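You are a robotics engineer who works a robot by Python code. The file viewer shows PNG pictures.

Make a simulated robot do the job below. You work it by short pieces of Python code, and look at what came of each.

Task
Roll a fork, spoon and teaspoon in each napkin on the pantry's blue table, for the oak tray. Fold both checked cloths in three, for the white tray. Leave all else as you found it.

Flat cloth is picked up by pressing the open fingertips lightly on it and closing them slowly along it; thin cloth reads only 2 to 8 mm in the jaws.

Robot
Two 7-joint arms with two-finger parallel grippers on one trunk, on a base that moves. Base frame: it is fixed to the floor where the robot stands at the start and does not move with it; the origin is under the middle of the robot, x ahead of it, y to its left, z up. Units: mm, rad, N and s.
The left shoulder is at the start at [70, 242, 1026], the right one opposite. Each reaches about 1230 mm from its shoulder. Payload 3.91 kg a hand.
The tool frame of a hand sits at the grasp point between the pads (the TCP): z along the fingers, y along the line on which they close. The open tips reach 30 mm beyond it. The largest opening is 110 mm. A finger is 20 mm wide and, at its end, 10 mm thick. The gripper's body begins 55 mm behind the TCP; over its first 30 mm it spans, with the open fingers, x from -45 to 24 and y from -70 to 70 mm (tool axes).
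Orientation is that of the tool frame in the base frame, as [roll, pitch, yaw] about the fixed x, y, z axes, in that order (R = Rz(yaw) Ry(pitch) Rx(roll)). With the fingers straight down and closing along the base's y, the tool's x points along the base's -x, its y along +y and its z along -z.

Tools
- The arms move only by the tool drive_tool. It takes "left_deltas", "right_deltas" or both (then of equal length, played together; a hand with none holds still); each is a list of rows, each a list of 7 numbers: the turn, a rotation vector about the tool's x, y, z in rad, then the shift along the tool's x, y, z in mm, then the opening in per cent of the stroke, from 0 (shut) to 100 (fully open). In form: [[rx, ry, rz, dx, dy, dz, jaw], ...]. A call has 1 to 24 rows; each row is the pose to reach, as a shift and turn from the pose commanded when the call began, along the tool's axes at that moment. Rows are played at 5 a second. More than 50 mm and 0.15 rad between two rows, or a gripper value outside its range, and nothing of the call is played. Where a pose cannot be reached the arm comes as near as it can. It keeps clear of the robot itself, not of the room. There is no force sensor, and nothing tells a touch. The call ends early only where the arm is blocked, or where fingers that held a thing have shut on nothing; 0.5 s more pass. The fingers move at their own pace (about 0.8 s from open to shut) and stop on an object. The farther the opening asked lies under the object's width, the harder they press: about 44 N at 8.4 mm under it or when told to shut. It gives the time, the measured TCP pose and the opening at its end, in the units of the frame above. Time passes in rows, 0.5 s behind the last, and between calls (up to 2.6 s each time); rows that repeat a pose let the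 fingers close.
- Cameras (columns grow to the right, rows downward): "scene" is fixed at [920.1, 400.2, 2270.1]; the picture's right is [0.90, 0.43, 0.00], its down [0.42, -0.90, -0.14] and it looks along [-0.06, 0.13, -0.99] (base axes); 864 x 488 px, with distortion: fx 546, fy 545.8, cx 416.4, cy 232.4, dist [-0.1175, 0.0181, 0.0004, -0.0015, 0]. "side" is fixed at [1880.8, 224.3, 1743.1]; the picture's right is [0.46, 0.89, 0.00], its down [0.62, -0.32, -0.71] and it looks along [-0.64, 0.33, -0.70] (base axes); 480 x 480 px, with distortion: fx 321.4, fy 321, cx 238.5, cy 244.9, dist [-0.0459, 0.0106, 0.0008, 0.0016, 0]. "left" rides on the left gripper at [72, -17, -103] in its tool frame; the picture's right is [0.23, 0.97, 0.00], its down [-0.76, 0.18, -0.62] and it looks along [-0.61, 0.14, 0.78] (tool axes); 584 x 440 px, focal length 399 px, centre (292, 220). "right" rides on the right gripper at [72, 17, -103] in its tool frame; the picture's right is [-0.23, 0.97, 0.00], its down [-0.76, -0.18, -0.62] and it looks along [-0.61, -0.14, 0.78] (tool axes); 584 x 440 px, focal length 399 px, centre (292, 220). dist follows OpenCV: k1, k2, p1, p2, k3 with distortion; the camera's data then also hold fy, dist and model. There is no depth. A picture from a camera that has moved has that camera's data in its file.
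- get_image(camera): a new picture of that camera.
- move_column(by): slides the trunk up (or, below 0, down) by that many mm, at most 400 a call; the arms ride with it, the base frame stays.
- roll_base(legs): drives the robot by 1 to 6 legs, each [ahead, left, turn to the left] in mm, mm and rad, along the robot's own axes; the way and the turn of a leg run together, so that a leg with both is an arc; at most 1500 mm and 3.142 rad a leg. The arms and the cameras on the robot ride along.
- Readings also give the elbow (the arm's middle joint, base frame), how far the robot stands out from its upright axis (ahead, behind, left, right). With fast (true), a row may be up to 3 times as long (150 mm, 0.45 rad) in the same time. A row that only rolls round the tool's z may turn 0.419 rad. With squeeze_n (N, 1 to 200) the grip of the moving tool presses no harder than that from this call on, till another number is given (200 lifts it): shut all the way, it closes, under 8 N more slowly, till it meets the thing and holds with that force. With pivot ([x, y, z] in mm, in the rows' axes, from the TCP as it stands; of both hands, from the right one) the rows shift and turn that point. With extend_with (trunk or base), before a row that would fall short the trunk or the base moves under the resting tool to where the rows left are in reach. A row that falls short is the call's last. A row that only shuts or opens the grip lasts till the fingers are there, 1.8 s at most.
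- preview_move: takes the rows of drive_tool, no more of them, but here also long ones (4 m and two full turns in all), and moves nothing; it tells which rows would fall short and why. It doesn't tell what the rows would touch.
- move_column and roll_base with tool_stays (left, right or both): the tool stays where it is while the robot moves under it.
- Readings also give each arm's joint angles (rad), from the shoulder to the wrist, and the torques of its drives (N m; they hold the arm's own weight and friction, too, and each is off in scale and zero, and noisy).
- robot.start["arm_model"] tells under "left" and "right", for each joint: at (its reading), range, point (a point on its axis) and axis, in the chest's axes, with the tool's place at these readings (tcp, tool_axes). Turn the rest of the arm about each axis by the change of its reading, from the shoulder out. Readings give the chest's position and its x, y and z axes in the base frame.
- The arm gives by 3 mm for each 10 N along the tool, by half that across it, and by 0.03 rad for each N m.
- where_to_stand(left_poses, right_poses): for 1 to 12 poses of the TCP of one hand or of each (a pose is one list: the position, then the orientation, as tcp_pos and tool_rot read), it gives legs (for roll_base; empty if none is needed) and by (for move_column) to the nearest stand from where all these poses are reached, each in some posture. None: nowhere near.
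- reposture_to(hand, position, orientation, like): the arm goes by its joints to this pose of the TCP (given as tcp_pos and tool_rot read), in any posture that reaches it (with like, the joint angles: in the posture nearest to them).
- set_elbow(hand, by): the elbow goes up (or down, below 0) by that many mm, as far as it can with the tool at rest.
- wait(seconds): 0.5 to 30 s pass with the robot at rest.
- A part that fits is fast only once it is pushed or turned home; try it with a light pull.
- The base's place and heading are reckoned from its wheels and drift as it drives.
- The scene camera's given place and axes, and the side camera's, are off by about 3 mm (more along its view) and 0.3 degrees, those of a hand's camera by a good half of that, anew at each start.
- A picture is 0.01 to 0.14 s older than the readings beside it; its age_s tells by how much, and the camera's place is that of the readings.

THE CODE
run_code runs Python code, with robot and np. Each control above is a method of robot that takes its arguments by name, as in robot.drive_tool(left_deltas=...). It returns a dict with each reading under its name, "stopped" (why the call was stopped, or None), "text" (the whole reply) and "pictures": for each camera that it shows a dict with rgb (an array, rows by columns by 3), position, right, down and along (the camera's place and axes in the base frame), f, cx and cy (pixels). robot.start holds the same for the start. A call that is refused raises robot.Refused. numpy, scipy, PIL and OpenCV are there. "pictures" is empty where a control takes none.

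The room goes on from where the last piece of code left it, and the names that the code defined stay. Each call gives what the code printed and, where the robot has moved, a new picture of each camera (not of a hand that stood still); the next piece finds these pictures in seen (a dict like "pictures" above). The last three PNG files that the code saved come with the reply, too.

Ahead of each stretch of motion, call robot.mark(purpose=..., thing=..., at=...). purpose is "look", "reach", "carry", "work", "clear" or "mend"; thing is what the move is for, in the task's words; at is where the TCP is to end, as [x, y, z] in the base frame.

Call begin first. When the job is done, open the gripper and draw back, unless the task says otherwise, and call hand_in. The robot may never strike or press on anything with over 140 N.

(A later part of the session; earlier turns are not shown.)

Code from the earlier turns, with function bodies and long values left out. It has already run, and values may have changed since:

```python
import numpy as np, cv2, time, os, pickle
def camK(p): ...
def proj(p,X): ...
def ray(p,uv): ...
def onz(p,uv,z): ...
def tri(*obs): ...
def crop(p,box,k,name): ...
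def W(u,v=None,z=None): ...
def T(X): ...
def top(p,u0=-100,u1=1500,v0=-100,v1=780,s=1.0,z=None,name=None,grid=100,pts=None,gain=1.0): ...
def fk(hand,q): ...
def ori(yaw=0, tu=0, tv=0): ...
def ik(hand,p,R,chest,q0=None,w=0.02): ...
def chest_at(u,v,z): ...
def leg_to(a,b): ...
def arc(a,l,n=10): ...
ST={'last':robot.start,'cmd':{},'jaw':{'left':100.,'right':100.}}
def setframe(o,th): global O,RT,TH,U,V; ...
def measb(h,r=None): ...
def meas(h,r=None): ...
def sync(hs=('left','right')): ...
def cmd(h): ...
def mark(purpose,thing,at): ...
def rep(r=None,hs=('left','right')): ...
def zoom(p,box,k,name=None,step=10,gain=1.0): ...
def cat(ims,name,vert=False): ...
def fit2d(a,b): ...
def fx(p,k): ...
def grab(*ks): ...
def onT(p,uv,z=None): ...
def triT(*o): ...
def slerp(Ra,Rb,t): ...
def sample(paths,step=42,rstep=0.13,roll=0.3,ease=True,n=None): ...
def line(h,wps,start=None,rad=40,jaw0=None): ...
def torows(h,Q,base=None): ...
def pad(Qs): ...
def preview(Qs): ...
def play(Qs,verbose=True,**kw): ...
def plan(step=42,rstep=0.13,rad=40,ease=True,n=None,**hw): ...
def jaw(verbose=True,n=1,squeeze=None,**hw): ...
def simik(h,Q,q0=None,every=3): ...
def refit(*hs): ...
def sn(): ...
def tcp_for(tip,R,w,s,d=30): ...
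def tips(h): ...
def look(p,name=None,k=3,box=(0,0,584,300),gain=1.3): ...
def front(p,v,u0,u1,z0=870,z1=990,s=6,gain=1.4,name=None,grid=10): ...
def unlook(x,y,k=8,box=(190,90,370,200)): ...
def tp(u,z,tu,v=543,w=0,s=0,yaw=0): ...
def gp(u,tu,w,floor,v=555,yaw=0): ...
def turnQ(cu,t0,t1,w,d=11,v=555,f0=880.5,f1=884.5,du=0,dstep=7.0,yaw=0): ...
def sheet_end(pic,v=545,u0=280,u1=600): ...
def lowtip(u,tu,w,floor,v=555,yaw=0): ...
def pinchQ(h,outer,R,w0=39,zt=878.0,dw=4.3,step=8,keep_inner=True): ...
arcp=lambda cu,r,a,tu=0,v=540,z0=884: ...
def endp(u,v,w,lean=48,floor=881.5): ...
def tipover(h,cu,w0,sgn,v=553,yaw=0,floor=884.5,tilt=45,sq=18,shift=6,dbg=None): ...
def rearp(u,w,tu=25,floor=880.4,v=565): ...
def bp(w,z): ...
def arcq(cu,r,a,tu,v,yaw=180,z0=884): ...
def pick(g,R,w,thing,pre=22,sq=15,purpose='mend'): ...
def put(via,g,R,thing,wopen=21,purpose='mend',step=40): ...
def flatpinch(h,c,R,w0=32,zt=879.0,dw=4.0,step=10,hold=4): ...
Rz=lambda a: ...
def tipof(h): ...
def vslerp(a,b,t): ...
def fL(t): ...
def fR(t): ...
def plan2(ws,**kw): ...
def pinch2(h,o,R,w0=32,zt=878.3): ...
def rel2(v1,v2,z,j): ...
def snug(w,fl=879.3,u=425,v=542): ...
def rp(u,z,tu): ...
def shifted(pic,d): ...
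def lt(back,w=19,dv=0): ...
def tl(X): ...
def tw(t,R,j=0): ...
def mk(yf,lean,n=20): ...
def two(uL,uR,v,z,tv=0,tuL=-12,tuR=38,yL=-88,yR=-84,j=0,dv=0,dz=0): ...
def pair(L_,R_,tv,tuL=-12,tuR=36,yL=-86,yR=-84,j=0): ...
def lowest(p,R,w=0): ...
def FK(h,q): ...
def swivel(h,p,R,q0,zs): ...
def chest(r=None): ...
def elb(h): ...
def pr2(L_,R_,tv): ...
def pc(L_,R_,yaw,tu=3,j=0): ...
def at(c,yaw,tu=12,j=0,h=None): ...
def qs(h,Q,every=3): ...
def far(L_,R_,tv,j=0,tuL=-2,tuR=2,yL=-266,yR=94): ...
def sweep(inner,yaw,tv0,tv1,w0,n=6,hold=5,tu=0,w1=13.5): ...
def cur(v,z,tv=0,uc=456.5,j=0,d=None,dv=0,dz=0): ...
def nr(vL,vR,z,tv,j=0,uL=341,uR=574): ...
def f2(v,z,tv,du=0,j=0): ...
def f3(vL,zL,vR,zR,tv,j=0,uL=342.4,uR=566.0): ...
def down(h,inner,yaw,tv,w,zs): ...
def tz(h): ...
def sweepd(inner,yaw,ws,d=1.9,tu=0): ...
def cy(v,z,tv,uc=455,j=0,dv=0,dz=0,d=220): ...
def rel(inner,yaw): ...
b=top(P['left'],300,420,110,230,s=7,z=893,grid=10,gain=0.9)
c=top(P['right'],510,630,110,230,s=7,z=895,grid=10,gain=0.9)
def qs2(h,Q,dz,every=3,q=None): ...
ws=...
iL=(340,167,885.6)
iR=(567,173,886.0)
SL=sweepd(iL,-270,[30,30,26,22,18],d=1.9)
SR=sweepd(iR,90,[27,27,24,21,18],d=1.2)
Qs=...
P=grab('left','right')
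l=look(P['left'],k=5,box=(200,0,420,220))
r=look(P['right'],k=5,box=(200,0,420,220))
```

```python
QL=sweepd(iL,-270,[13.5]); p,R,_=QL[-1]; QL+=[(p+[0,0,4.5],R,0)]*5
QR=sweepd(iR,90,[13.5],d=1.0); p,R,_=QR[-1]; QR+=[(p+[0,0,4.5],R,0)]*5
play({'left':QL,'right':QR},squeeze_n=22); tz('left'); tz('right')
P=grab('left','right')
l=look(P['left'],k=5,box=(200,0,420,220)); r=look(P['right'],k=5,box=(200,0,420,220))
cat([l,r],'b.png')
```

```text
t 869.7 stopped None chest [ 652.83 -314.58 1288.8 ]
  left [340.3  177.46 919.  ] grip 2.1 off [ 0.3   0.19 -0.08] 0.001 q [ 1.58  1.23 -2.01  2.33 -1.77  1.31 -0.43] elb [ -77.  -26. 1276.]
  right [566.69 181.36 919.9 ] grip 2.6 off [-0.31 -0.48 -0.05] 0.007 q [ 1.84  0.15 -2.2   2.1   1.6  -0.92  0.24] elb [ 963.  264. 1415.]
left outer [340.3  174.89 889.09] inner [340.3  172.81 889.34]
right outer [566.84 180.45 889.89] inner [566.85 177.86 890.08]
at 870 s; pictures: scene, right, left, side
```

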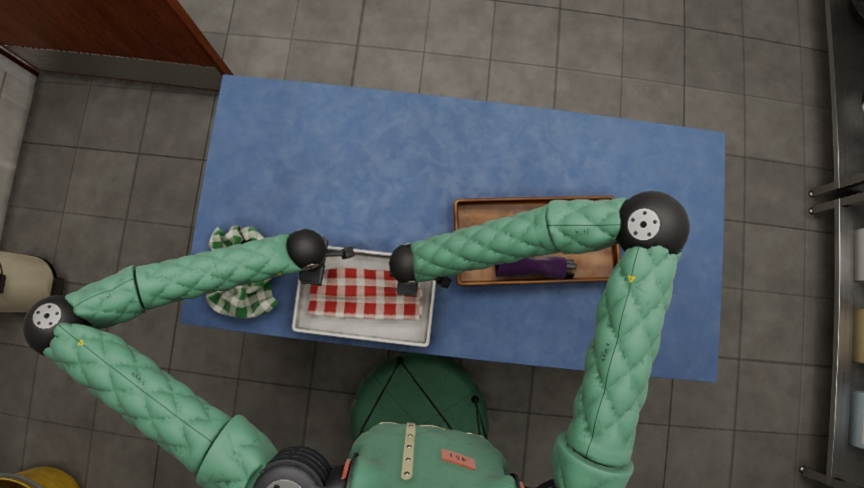

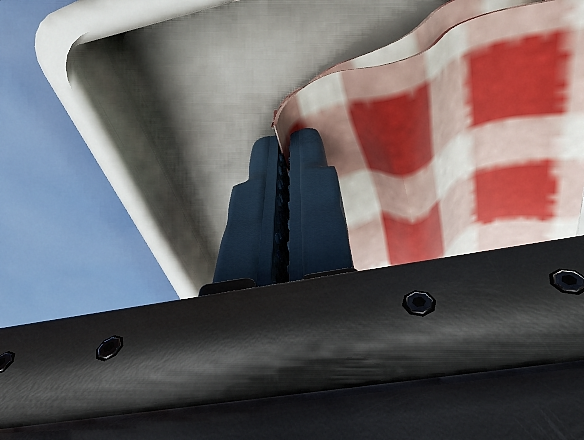

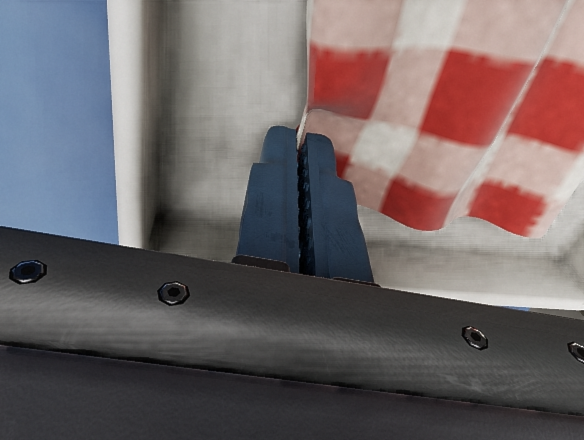

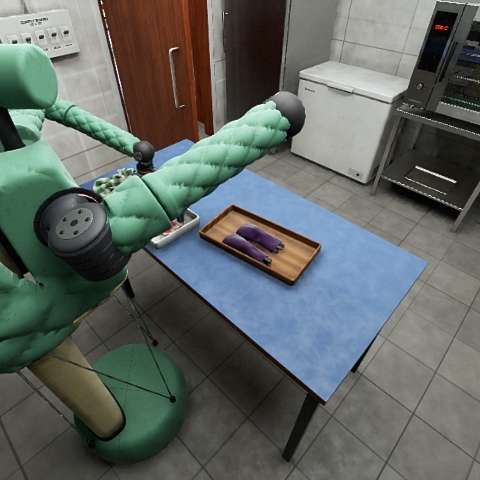

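View /workdir/runs/start0/b.png

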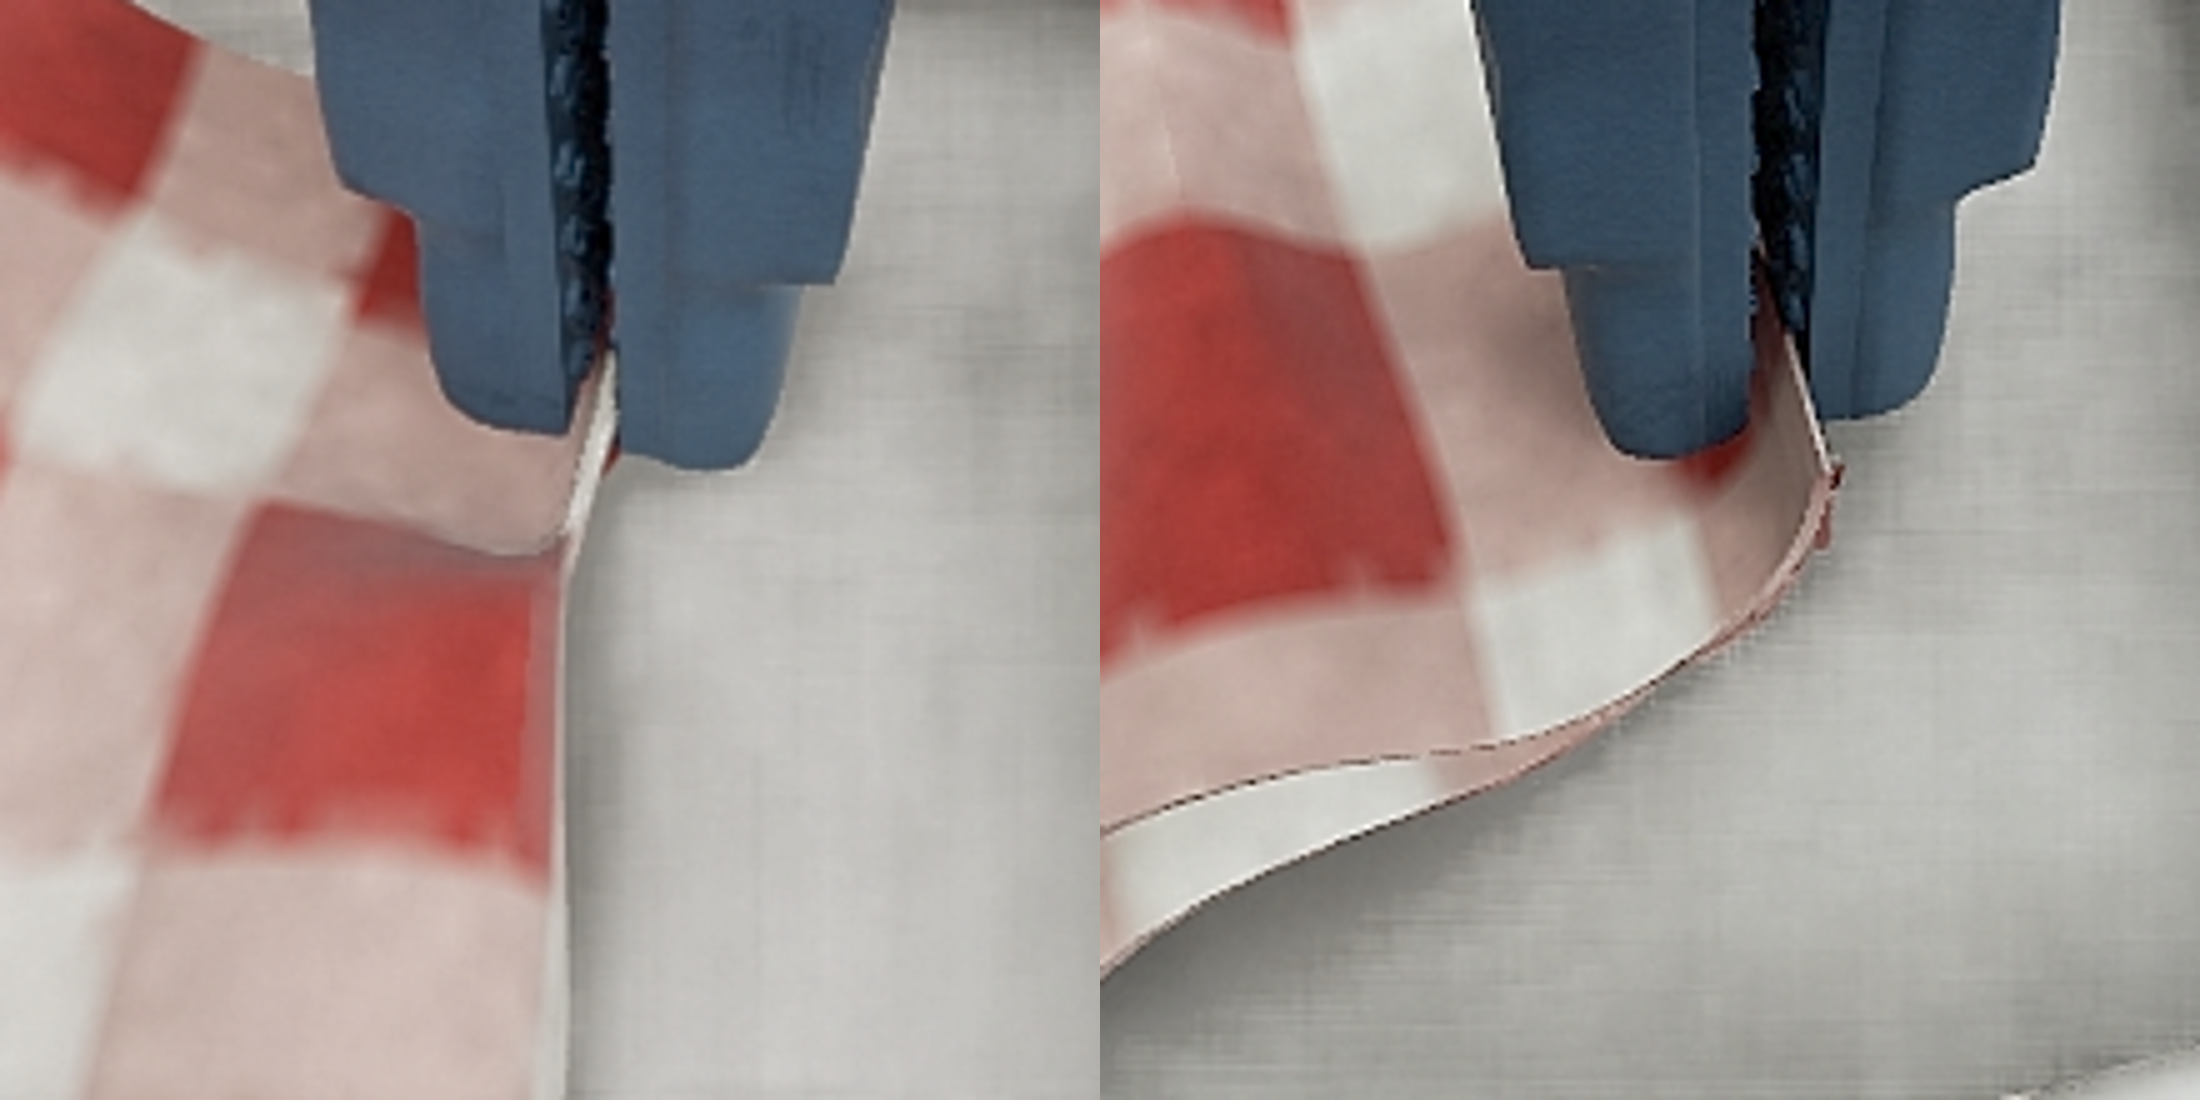

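```python
mark('mend','red checked cloth',(567,335,1360))
r=robot.move_column(by=195); ST['last']=r; print(r['stopped'], r['trunk travel left (down, up)'])
for h in ('left','right'):
    p,R=ST['cmd'][h]; ST['cmd'][h]=(p+[0,0,195],R); ST['smp'][h]=[]
rep()
```

```text
None [-929.0, 11.0]
t 872.7 stopped None chest [ 651.99 -312.55 1484.7 ]
  left [ 339.9   177.82 1112.6 ] grip 2.1 off [-0.1   0.55 -1.48] 0.001 q [ 1.58  1.23 -2.01  2.33 -1.77  1.31 -0.43] elb [ -77.  -26. 1471.]
  right [ 566.78  182.18 1113.6 ] grip 2.6 off [-0.22  0.34 -1.35] 0.006 q [ 1.85  0.15 -2.21  2.1   1.6  -0.91  0.24] elb [ 962.  263. 1611.]
at 873 s; pictures: scene, right, left, side
```

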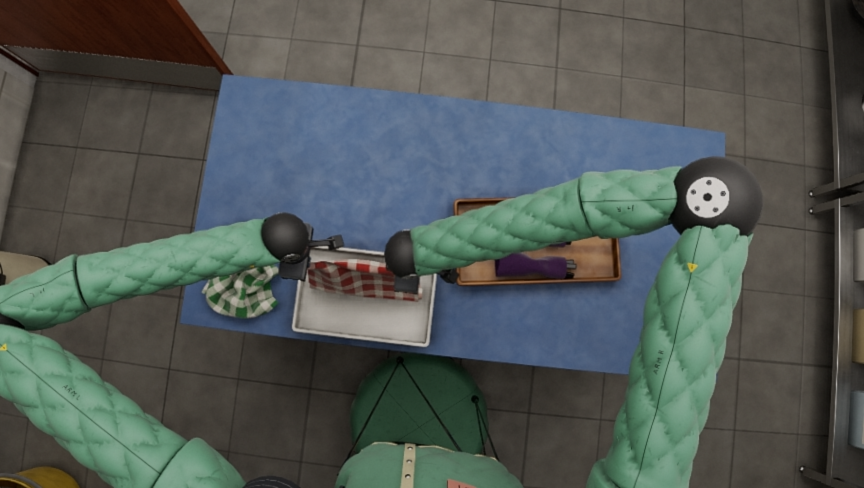

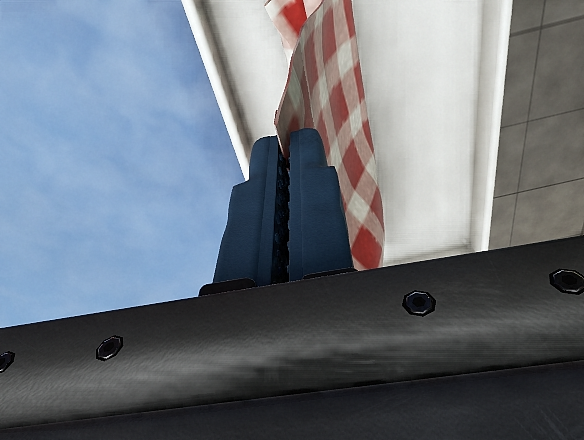

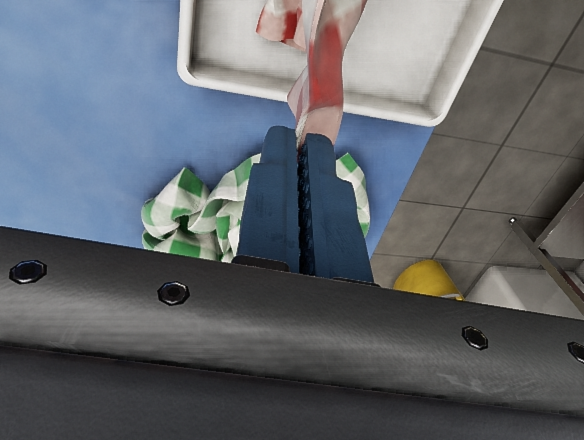

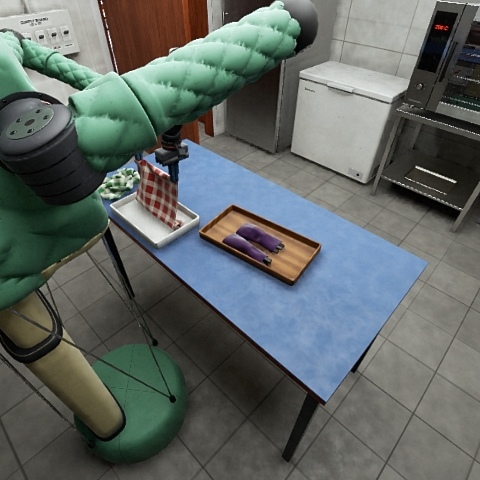

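```python
def cu(v,z,tv,uc=457,j=0,dv=0,dz=-10,d=231): return far((uc-d/2,v,z),(uc+d/2,v+dv,z+dz),tv,j=j,yL=-270,yR=90,tuL=-1,tuR=1)
ws=[cu(185,1250,7,455,dz=-6,d=230),cu(215,1340,6,456),cu(305,1335,4),cu(318,1305,3)]
Qs=plan2(ws,step=35,rad=50)
print(len(Qs['left'])); preview(Qs)
play(Qs,squeeze_n=25)
P=grab('scene','side','left','right')
a=top(P['scene'],200,700,100,500,s=2,z=900,grid=50)
b=zoom(P['side'],(110,40,260,260),4,step=20,gain=1.3)
cat([a,b],'a.png')
```

```text
12
every row is in reach
t 876.4 stopped None chest [ 652.74 -311.12 1483.7 ]
  left [ 341.55  319.93 1333.8 ] grip 2.1 off [ 0.58  0.36 -1.15] 0.007 q [ 1.85  1.14 -1.81  2.12 -1.42  1.54 -0.58] elb [ -53.   11. 1549.]
  right [ 572.24  320.2  1324.4 ] grip 2.6 off [-0.78  0.63 -0.55] 0.002 q [ 2.02  0.3  -1.99  1.91  1.96 -1.17 -0.15] elb [1038.  218. 1698.]
at 879 s; pictures: scene, right, left, side, a.png
```

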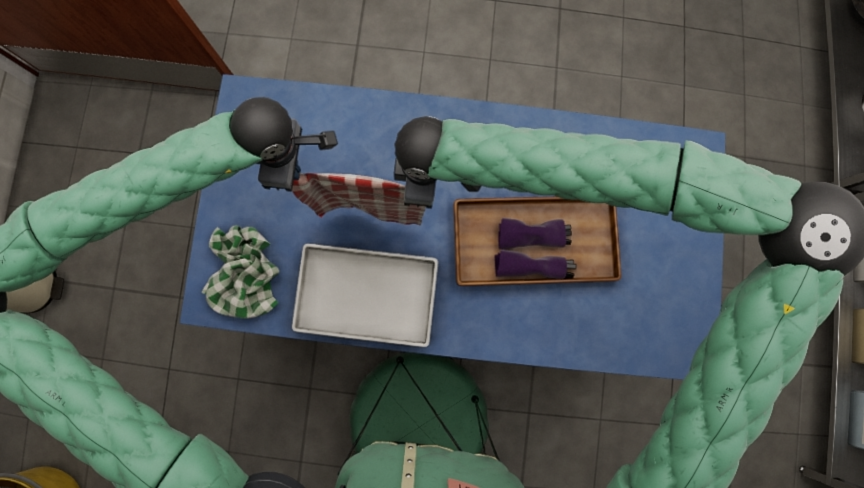

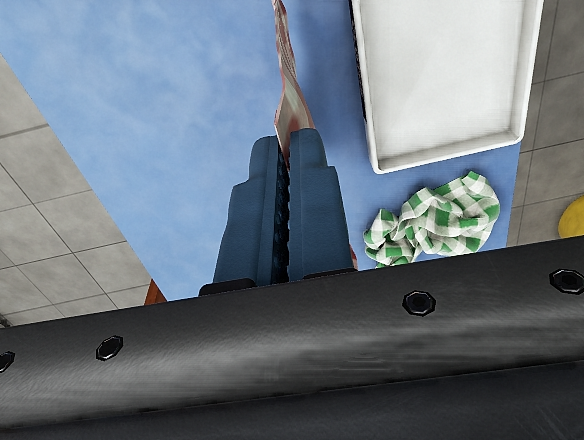

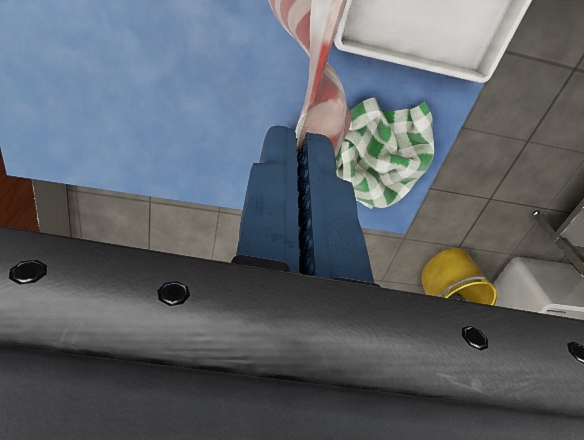

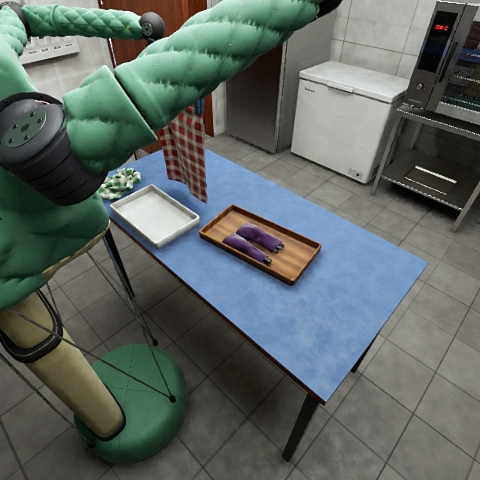

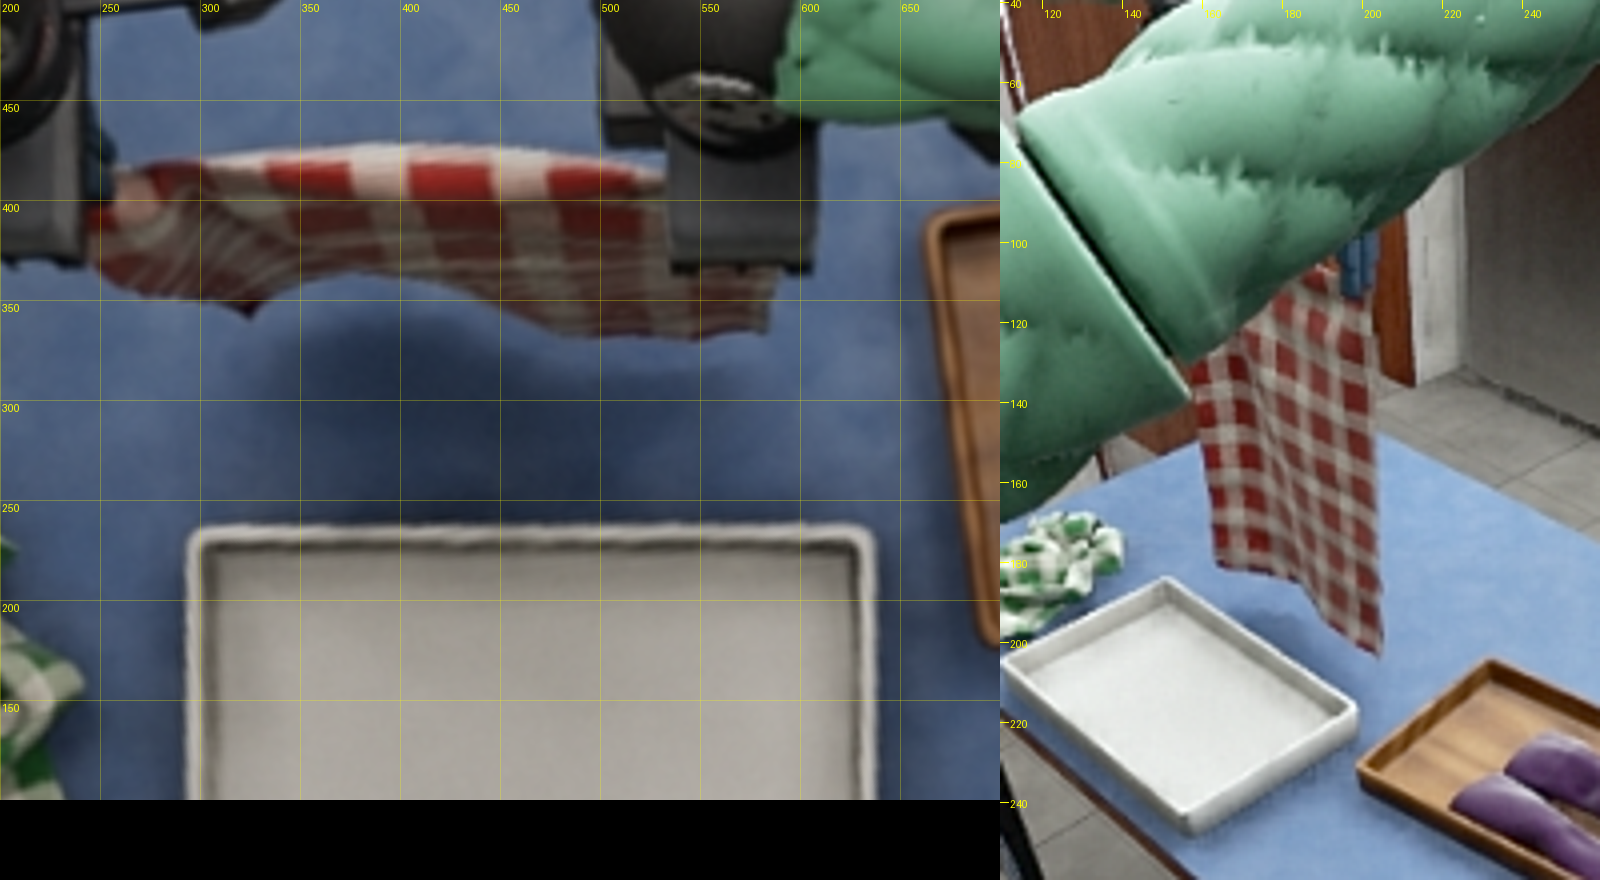

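```python
def spx(p,u,v,z): return proj(p,W(u,v,z))
print(triT((P['scene'],spx(P['scene'],325,341,900)),(P['side'],(163.3,181))))
print(triT((P['scene'],spx(P['scene'],583,333,900)),(P['side'],(204.5,203.7))))
P=grab('scene','side','left','right')
a=top(P['scene'],200,700,250,500,s=3,z=910,grid=50)
b=front(P['side'],330,250,650,870,1330,s=2,gain=1.5)
l=look(P['left'],k=2.5,box=(200,0,420,200)); r=look(P['right'],k=2.5,box=(200,0,420,200))
cat([cat([a,cat([l,r],None)],None,vert=True),b],'a.png')
```

```text
(array([316.56, 320.19, 908.26]), [21.8, 21.8])
(array([579.45, 326.15, 905.96]), [6.8, 6.8])
at 881 s; pictures: none, as the robot has not moved
```

View /workdir/runs/start0/a.png

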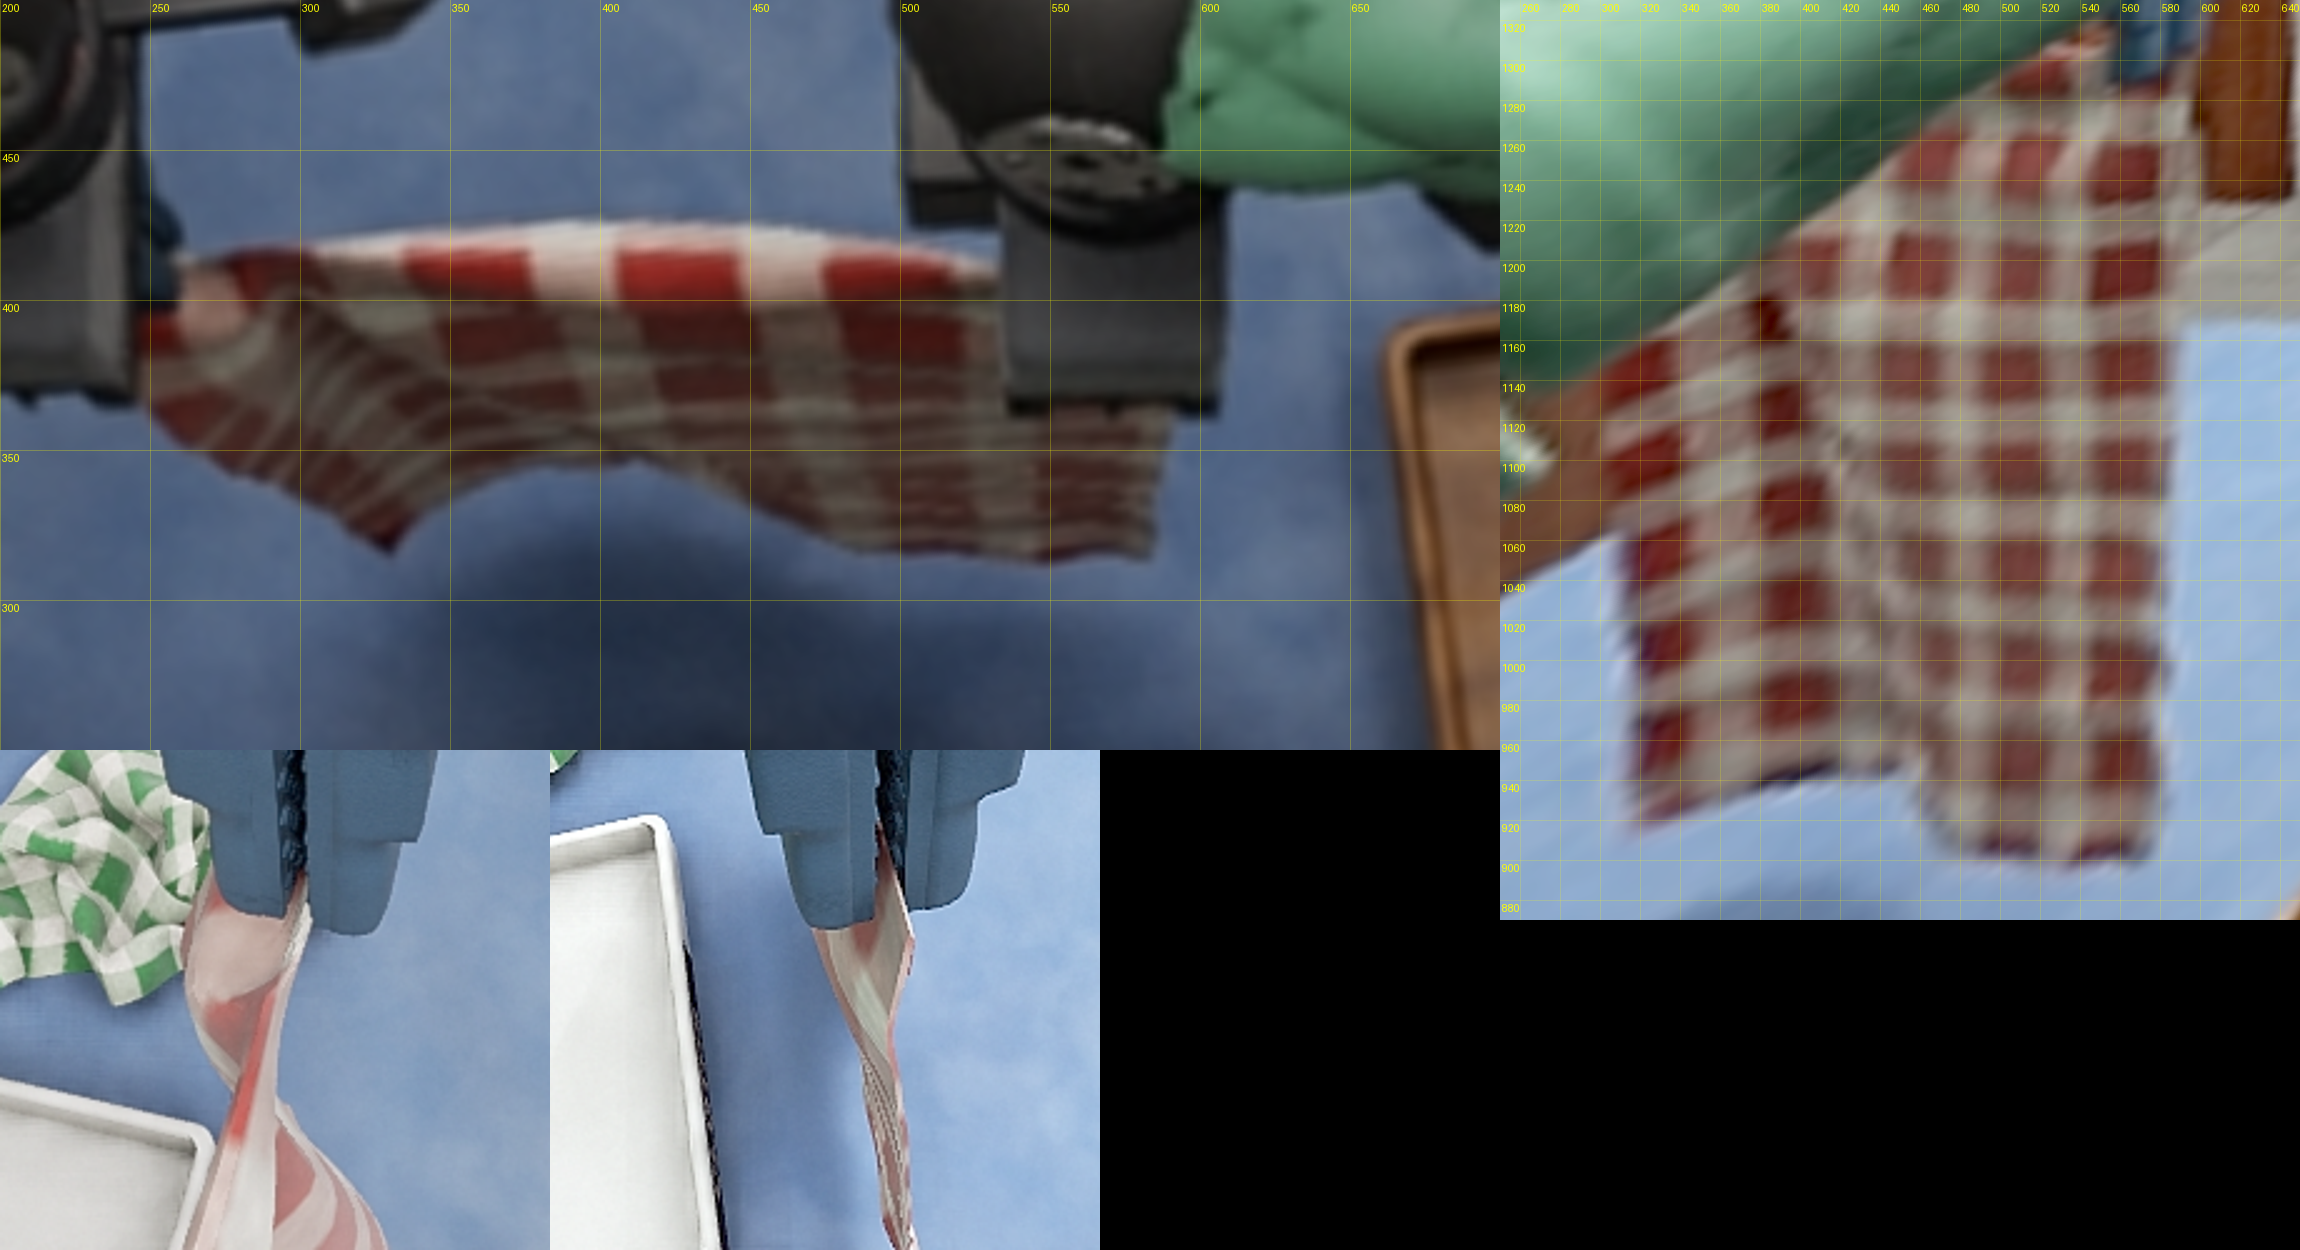

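```python
def cu(v,z,tv,uc=459,j=0,dv=0,dz=-5,d=232): return far((uc-d/2,v,z),(uc+d/2,v+dv,z+dz),tv,j=j,yL=-270,yR=90,tuL=-1,tuR=1)
ws=[cu(302,1277,2),cu(272,1252,2),cu(222,1222,3),cu(160,1122,6),cu(42,996,12,dz=-8)]
Qs=plan2(ws,step=24,rad=30)
print(len(Qs['left'])); preview(Qs); qs('left',Qs['left'],6); qs('right',Qs['right'],6)
mark('work','red checked cloth',ws[-1][1][0])
play(Qs)
P=grab('scene','side','left','right')
a=top(P['scene'],270,660,-20,360,s=2.5,z=890,grid=50)
b=zoom(P['side'],(100,140,240,260),8,step=20,gain=1.2)
cat([a,b],'a.png')
```

```text
19
every row is in reach
left 0 [ 342.  312. 1295.] [ 1.83  1.14 -1.82  2.13 -1.43  1.52 -0.59] 0.0 0.0 [ -57.   16. 1542.]
left 6 [ 343.  210. 1202.] [ 1.7   1.26 -1.86  2.34 -1.6   1.43 -0.48] 0.0 0.0 [ -84.  -33. 1500.]
left 12 [ 343.  129. 1089.] [ 1.46  1.29 -1.91  2.4  -1.8   1.34 -0.41] 0.0 0.0 [ -91.  -53. 1453.]
left 18 [343.  42. 996.] [ 1.21  1.3  -1.93  2.42 -1.99  1.26 -0.36] 0.0 0.0 [ -93.  -71. 1409.]
right 0 [ 573.  312. 1287.] [ 1.99  0.3  -1.99  1.91  1.93 -1.17 -0.14] 0.0 0.0 [1036.  232. 1684.]
right 6 [ 575.  210. 1197.] [ 1.85  0.3  -1.99  2.11  1.71 -1.13  0.12] 0.0 0.0 [1037.  254. 1616.]
right 12 [ 575.  129. 1083.] [ 1.63  0.27 -2.02  2.17  1.49 -1.13  0.28] 0.0 0.0 [1025.  274. 1497.]
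right 18 [575.  42. 988.] [ 1.38  0.26 -2.04  2.18  1.3  -1.17  0.38] 0.0 0.0 [1018.  262. 1367.]
t 885.6 stopped None chest [ 651.65 -314.03 1483.4 ]
  left [ 341.71   48.4  1025.3 ] grip 2.1 off [-0.77  0.16 -0.04] 0.006 q [ 1.39  1.28 -2.13  2.44 -1.99  1.21 -0.32] elb [ -88.  -60. 1432.]
  right [ 575.     48.76 1017.2 ] grip 2.6 off [-0.53  0.52 -0.14] 0.004 q [ 1.66  0.08 -2.29  2.19  1.39 -0.83  0.48] elb [ 927.  280. 1509.]
at 886 s; pictures: scene, right, left, side
```

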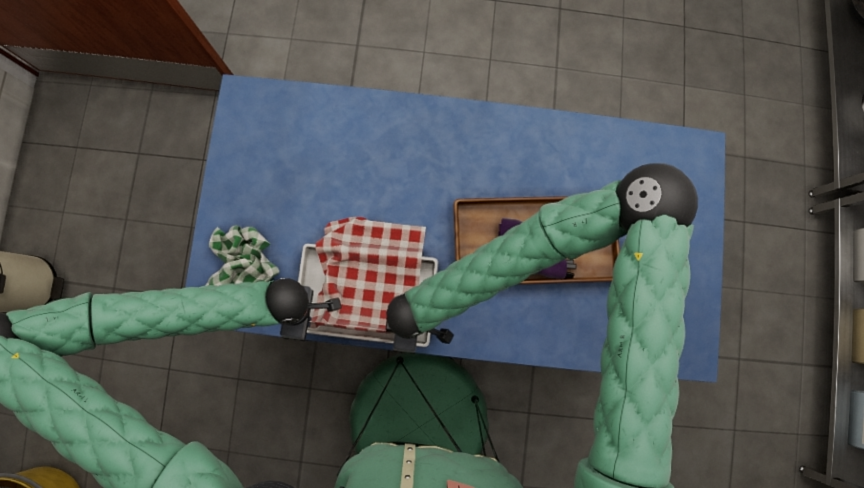

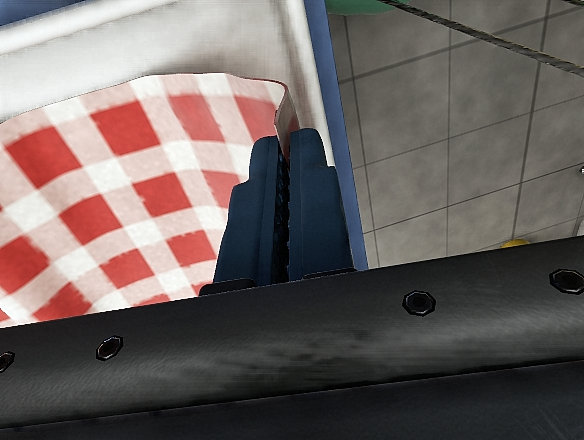

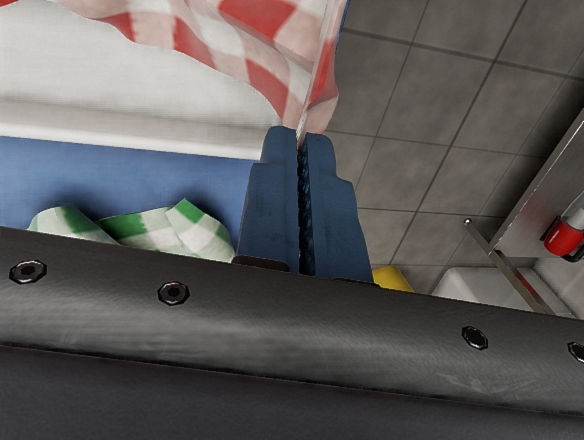

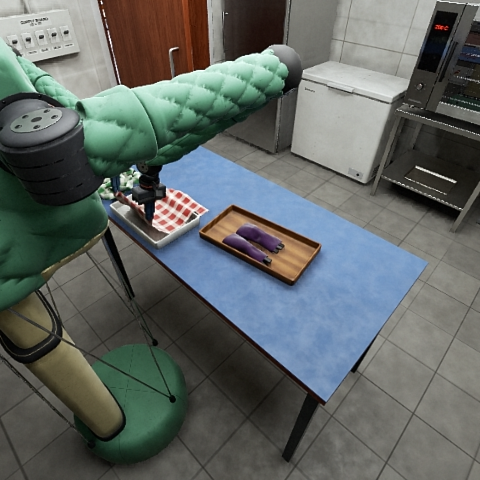

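View /workdir/runs/start0/a.png

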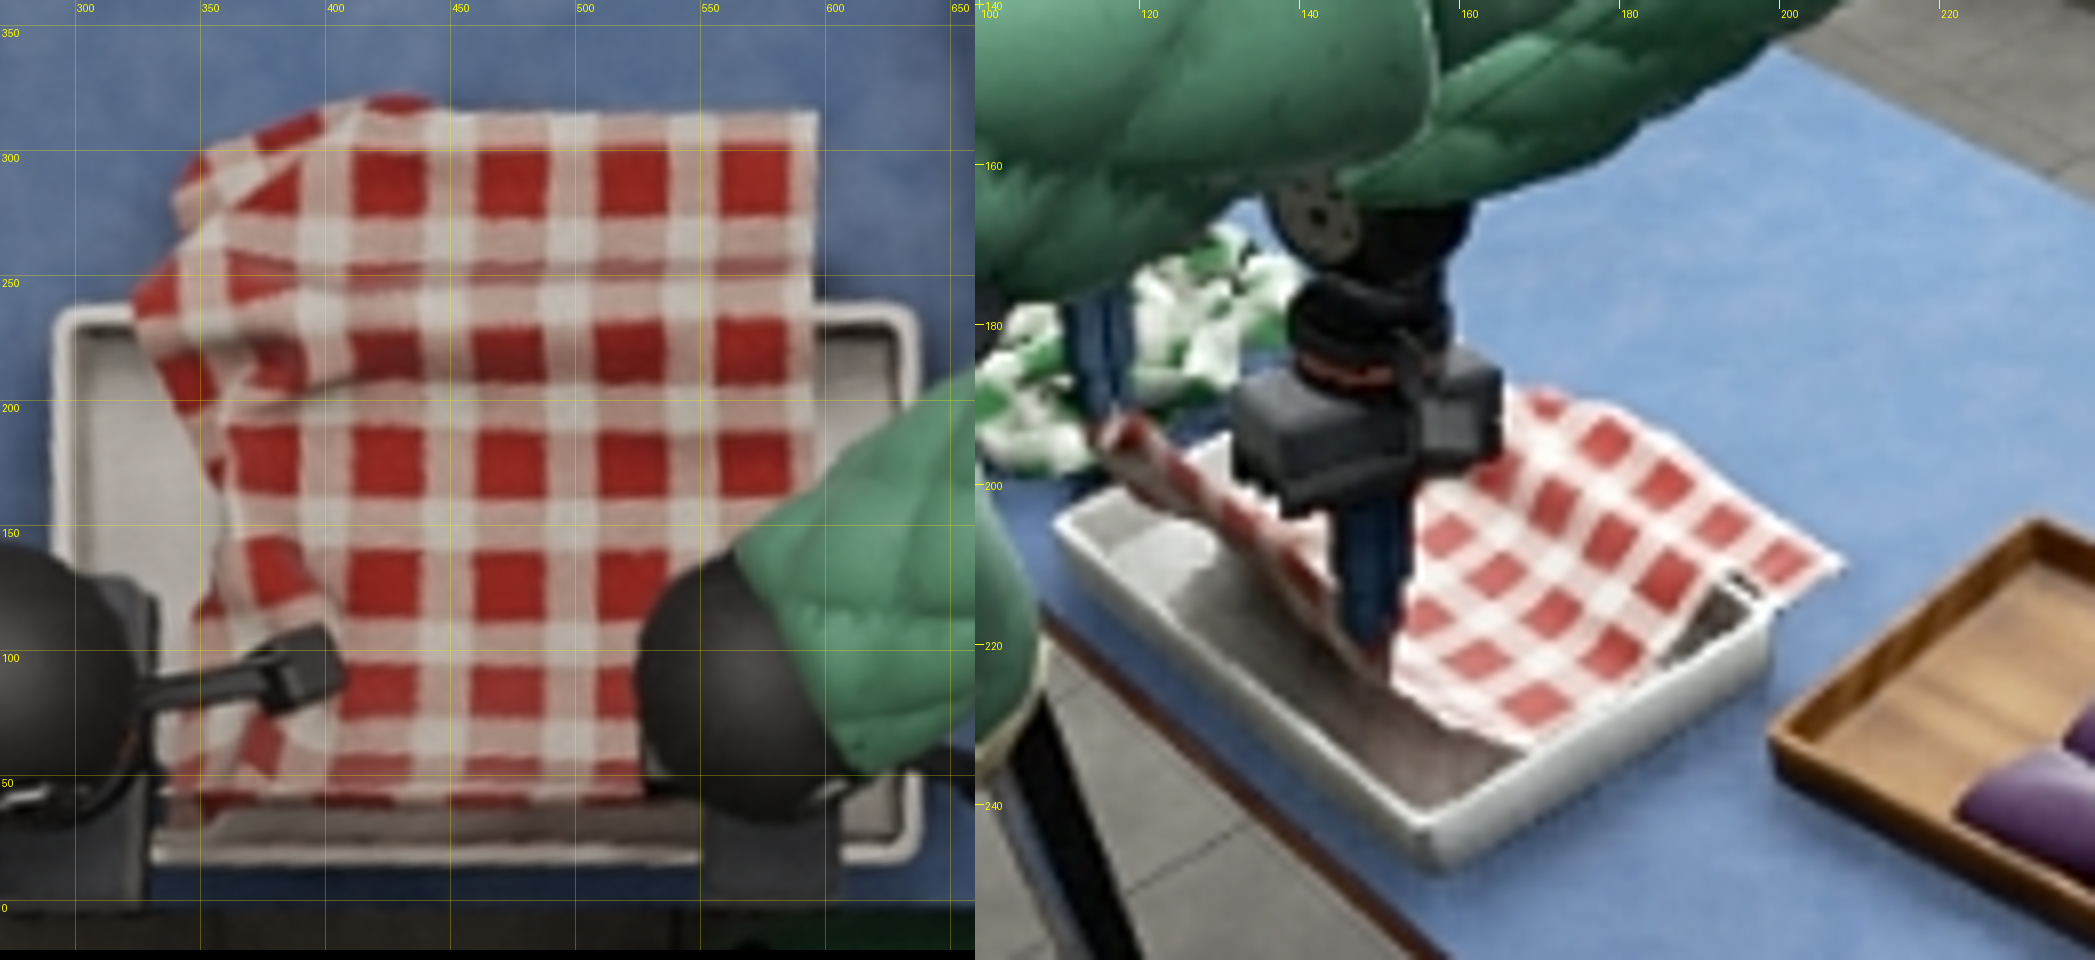

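```python
ws=[cu(150,1130,6,d=234),cu(235,1265,3,d=236),cu(275,1325,2,d=237,dz=-4)]
Qs=plan2(ws,step=36,rad=40)
mark('mend','red checked cloth',ws[-1][1][0])
play(Qs)
def curtain(v,name='a.png'):
    global P
    P=grab('scene','side','left','right')
    a=top(P['scene'],200,700,v-80,v+170,s=3,z=920,grid=50,gain=1.3)
    b=front(P['side'],v,250,650,870,1330,s=2,gain=1.5)
    l=look(P['left'],k=2.5,box=(160,0,420,200)); r=look(P['right'],k=2.5,box=(160,0,420,200))
    cat([cat([a,cat([l,r],None)],None,vert=True),b],name)
curtain(275)
```

```text
t 888.7 stopped None chest [ 653.15 -312.02 1483.6 ]
  left [ 340.32  275.77 1354.8 ] grip 2.1 off [ 0.34 -0.27 -0.18] 0.004 q [ 1.88  1.2  -1.78  2.22 -1.4   1.57 -0.54] elb [ -70.  -18. 1548.]
  right [ 577.24  277.02 1350.8 ] grip 2.6 off [-0.78  0.97 -0.18] 0.004 q [ 2.07  0.32 -1.97  2.01  1.96 -1.17 -0.08] elb [1049.  204. 1723.]
at 891 s; pictures: scene, right, left, side
```

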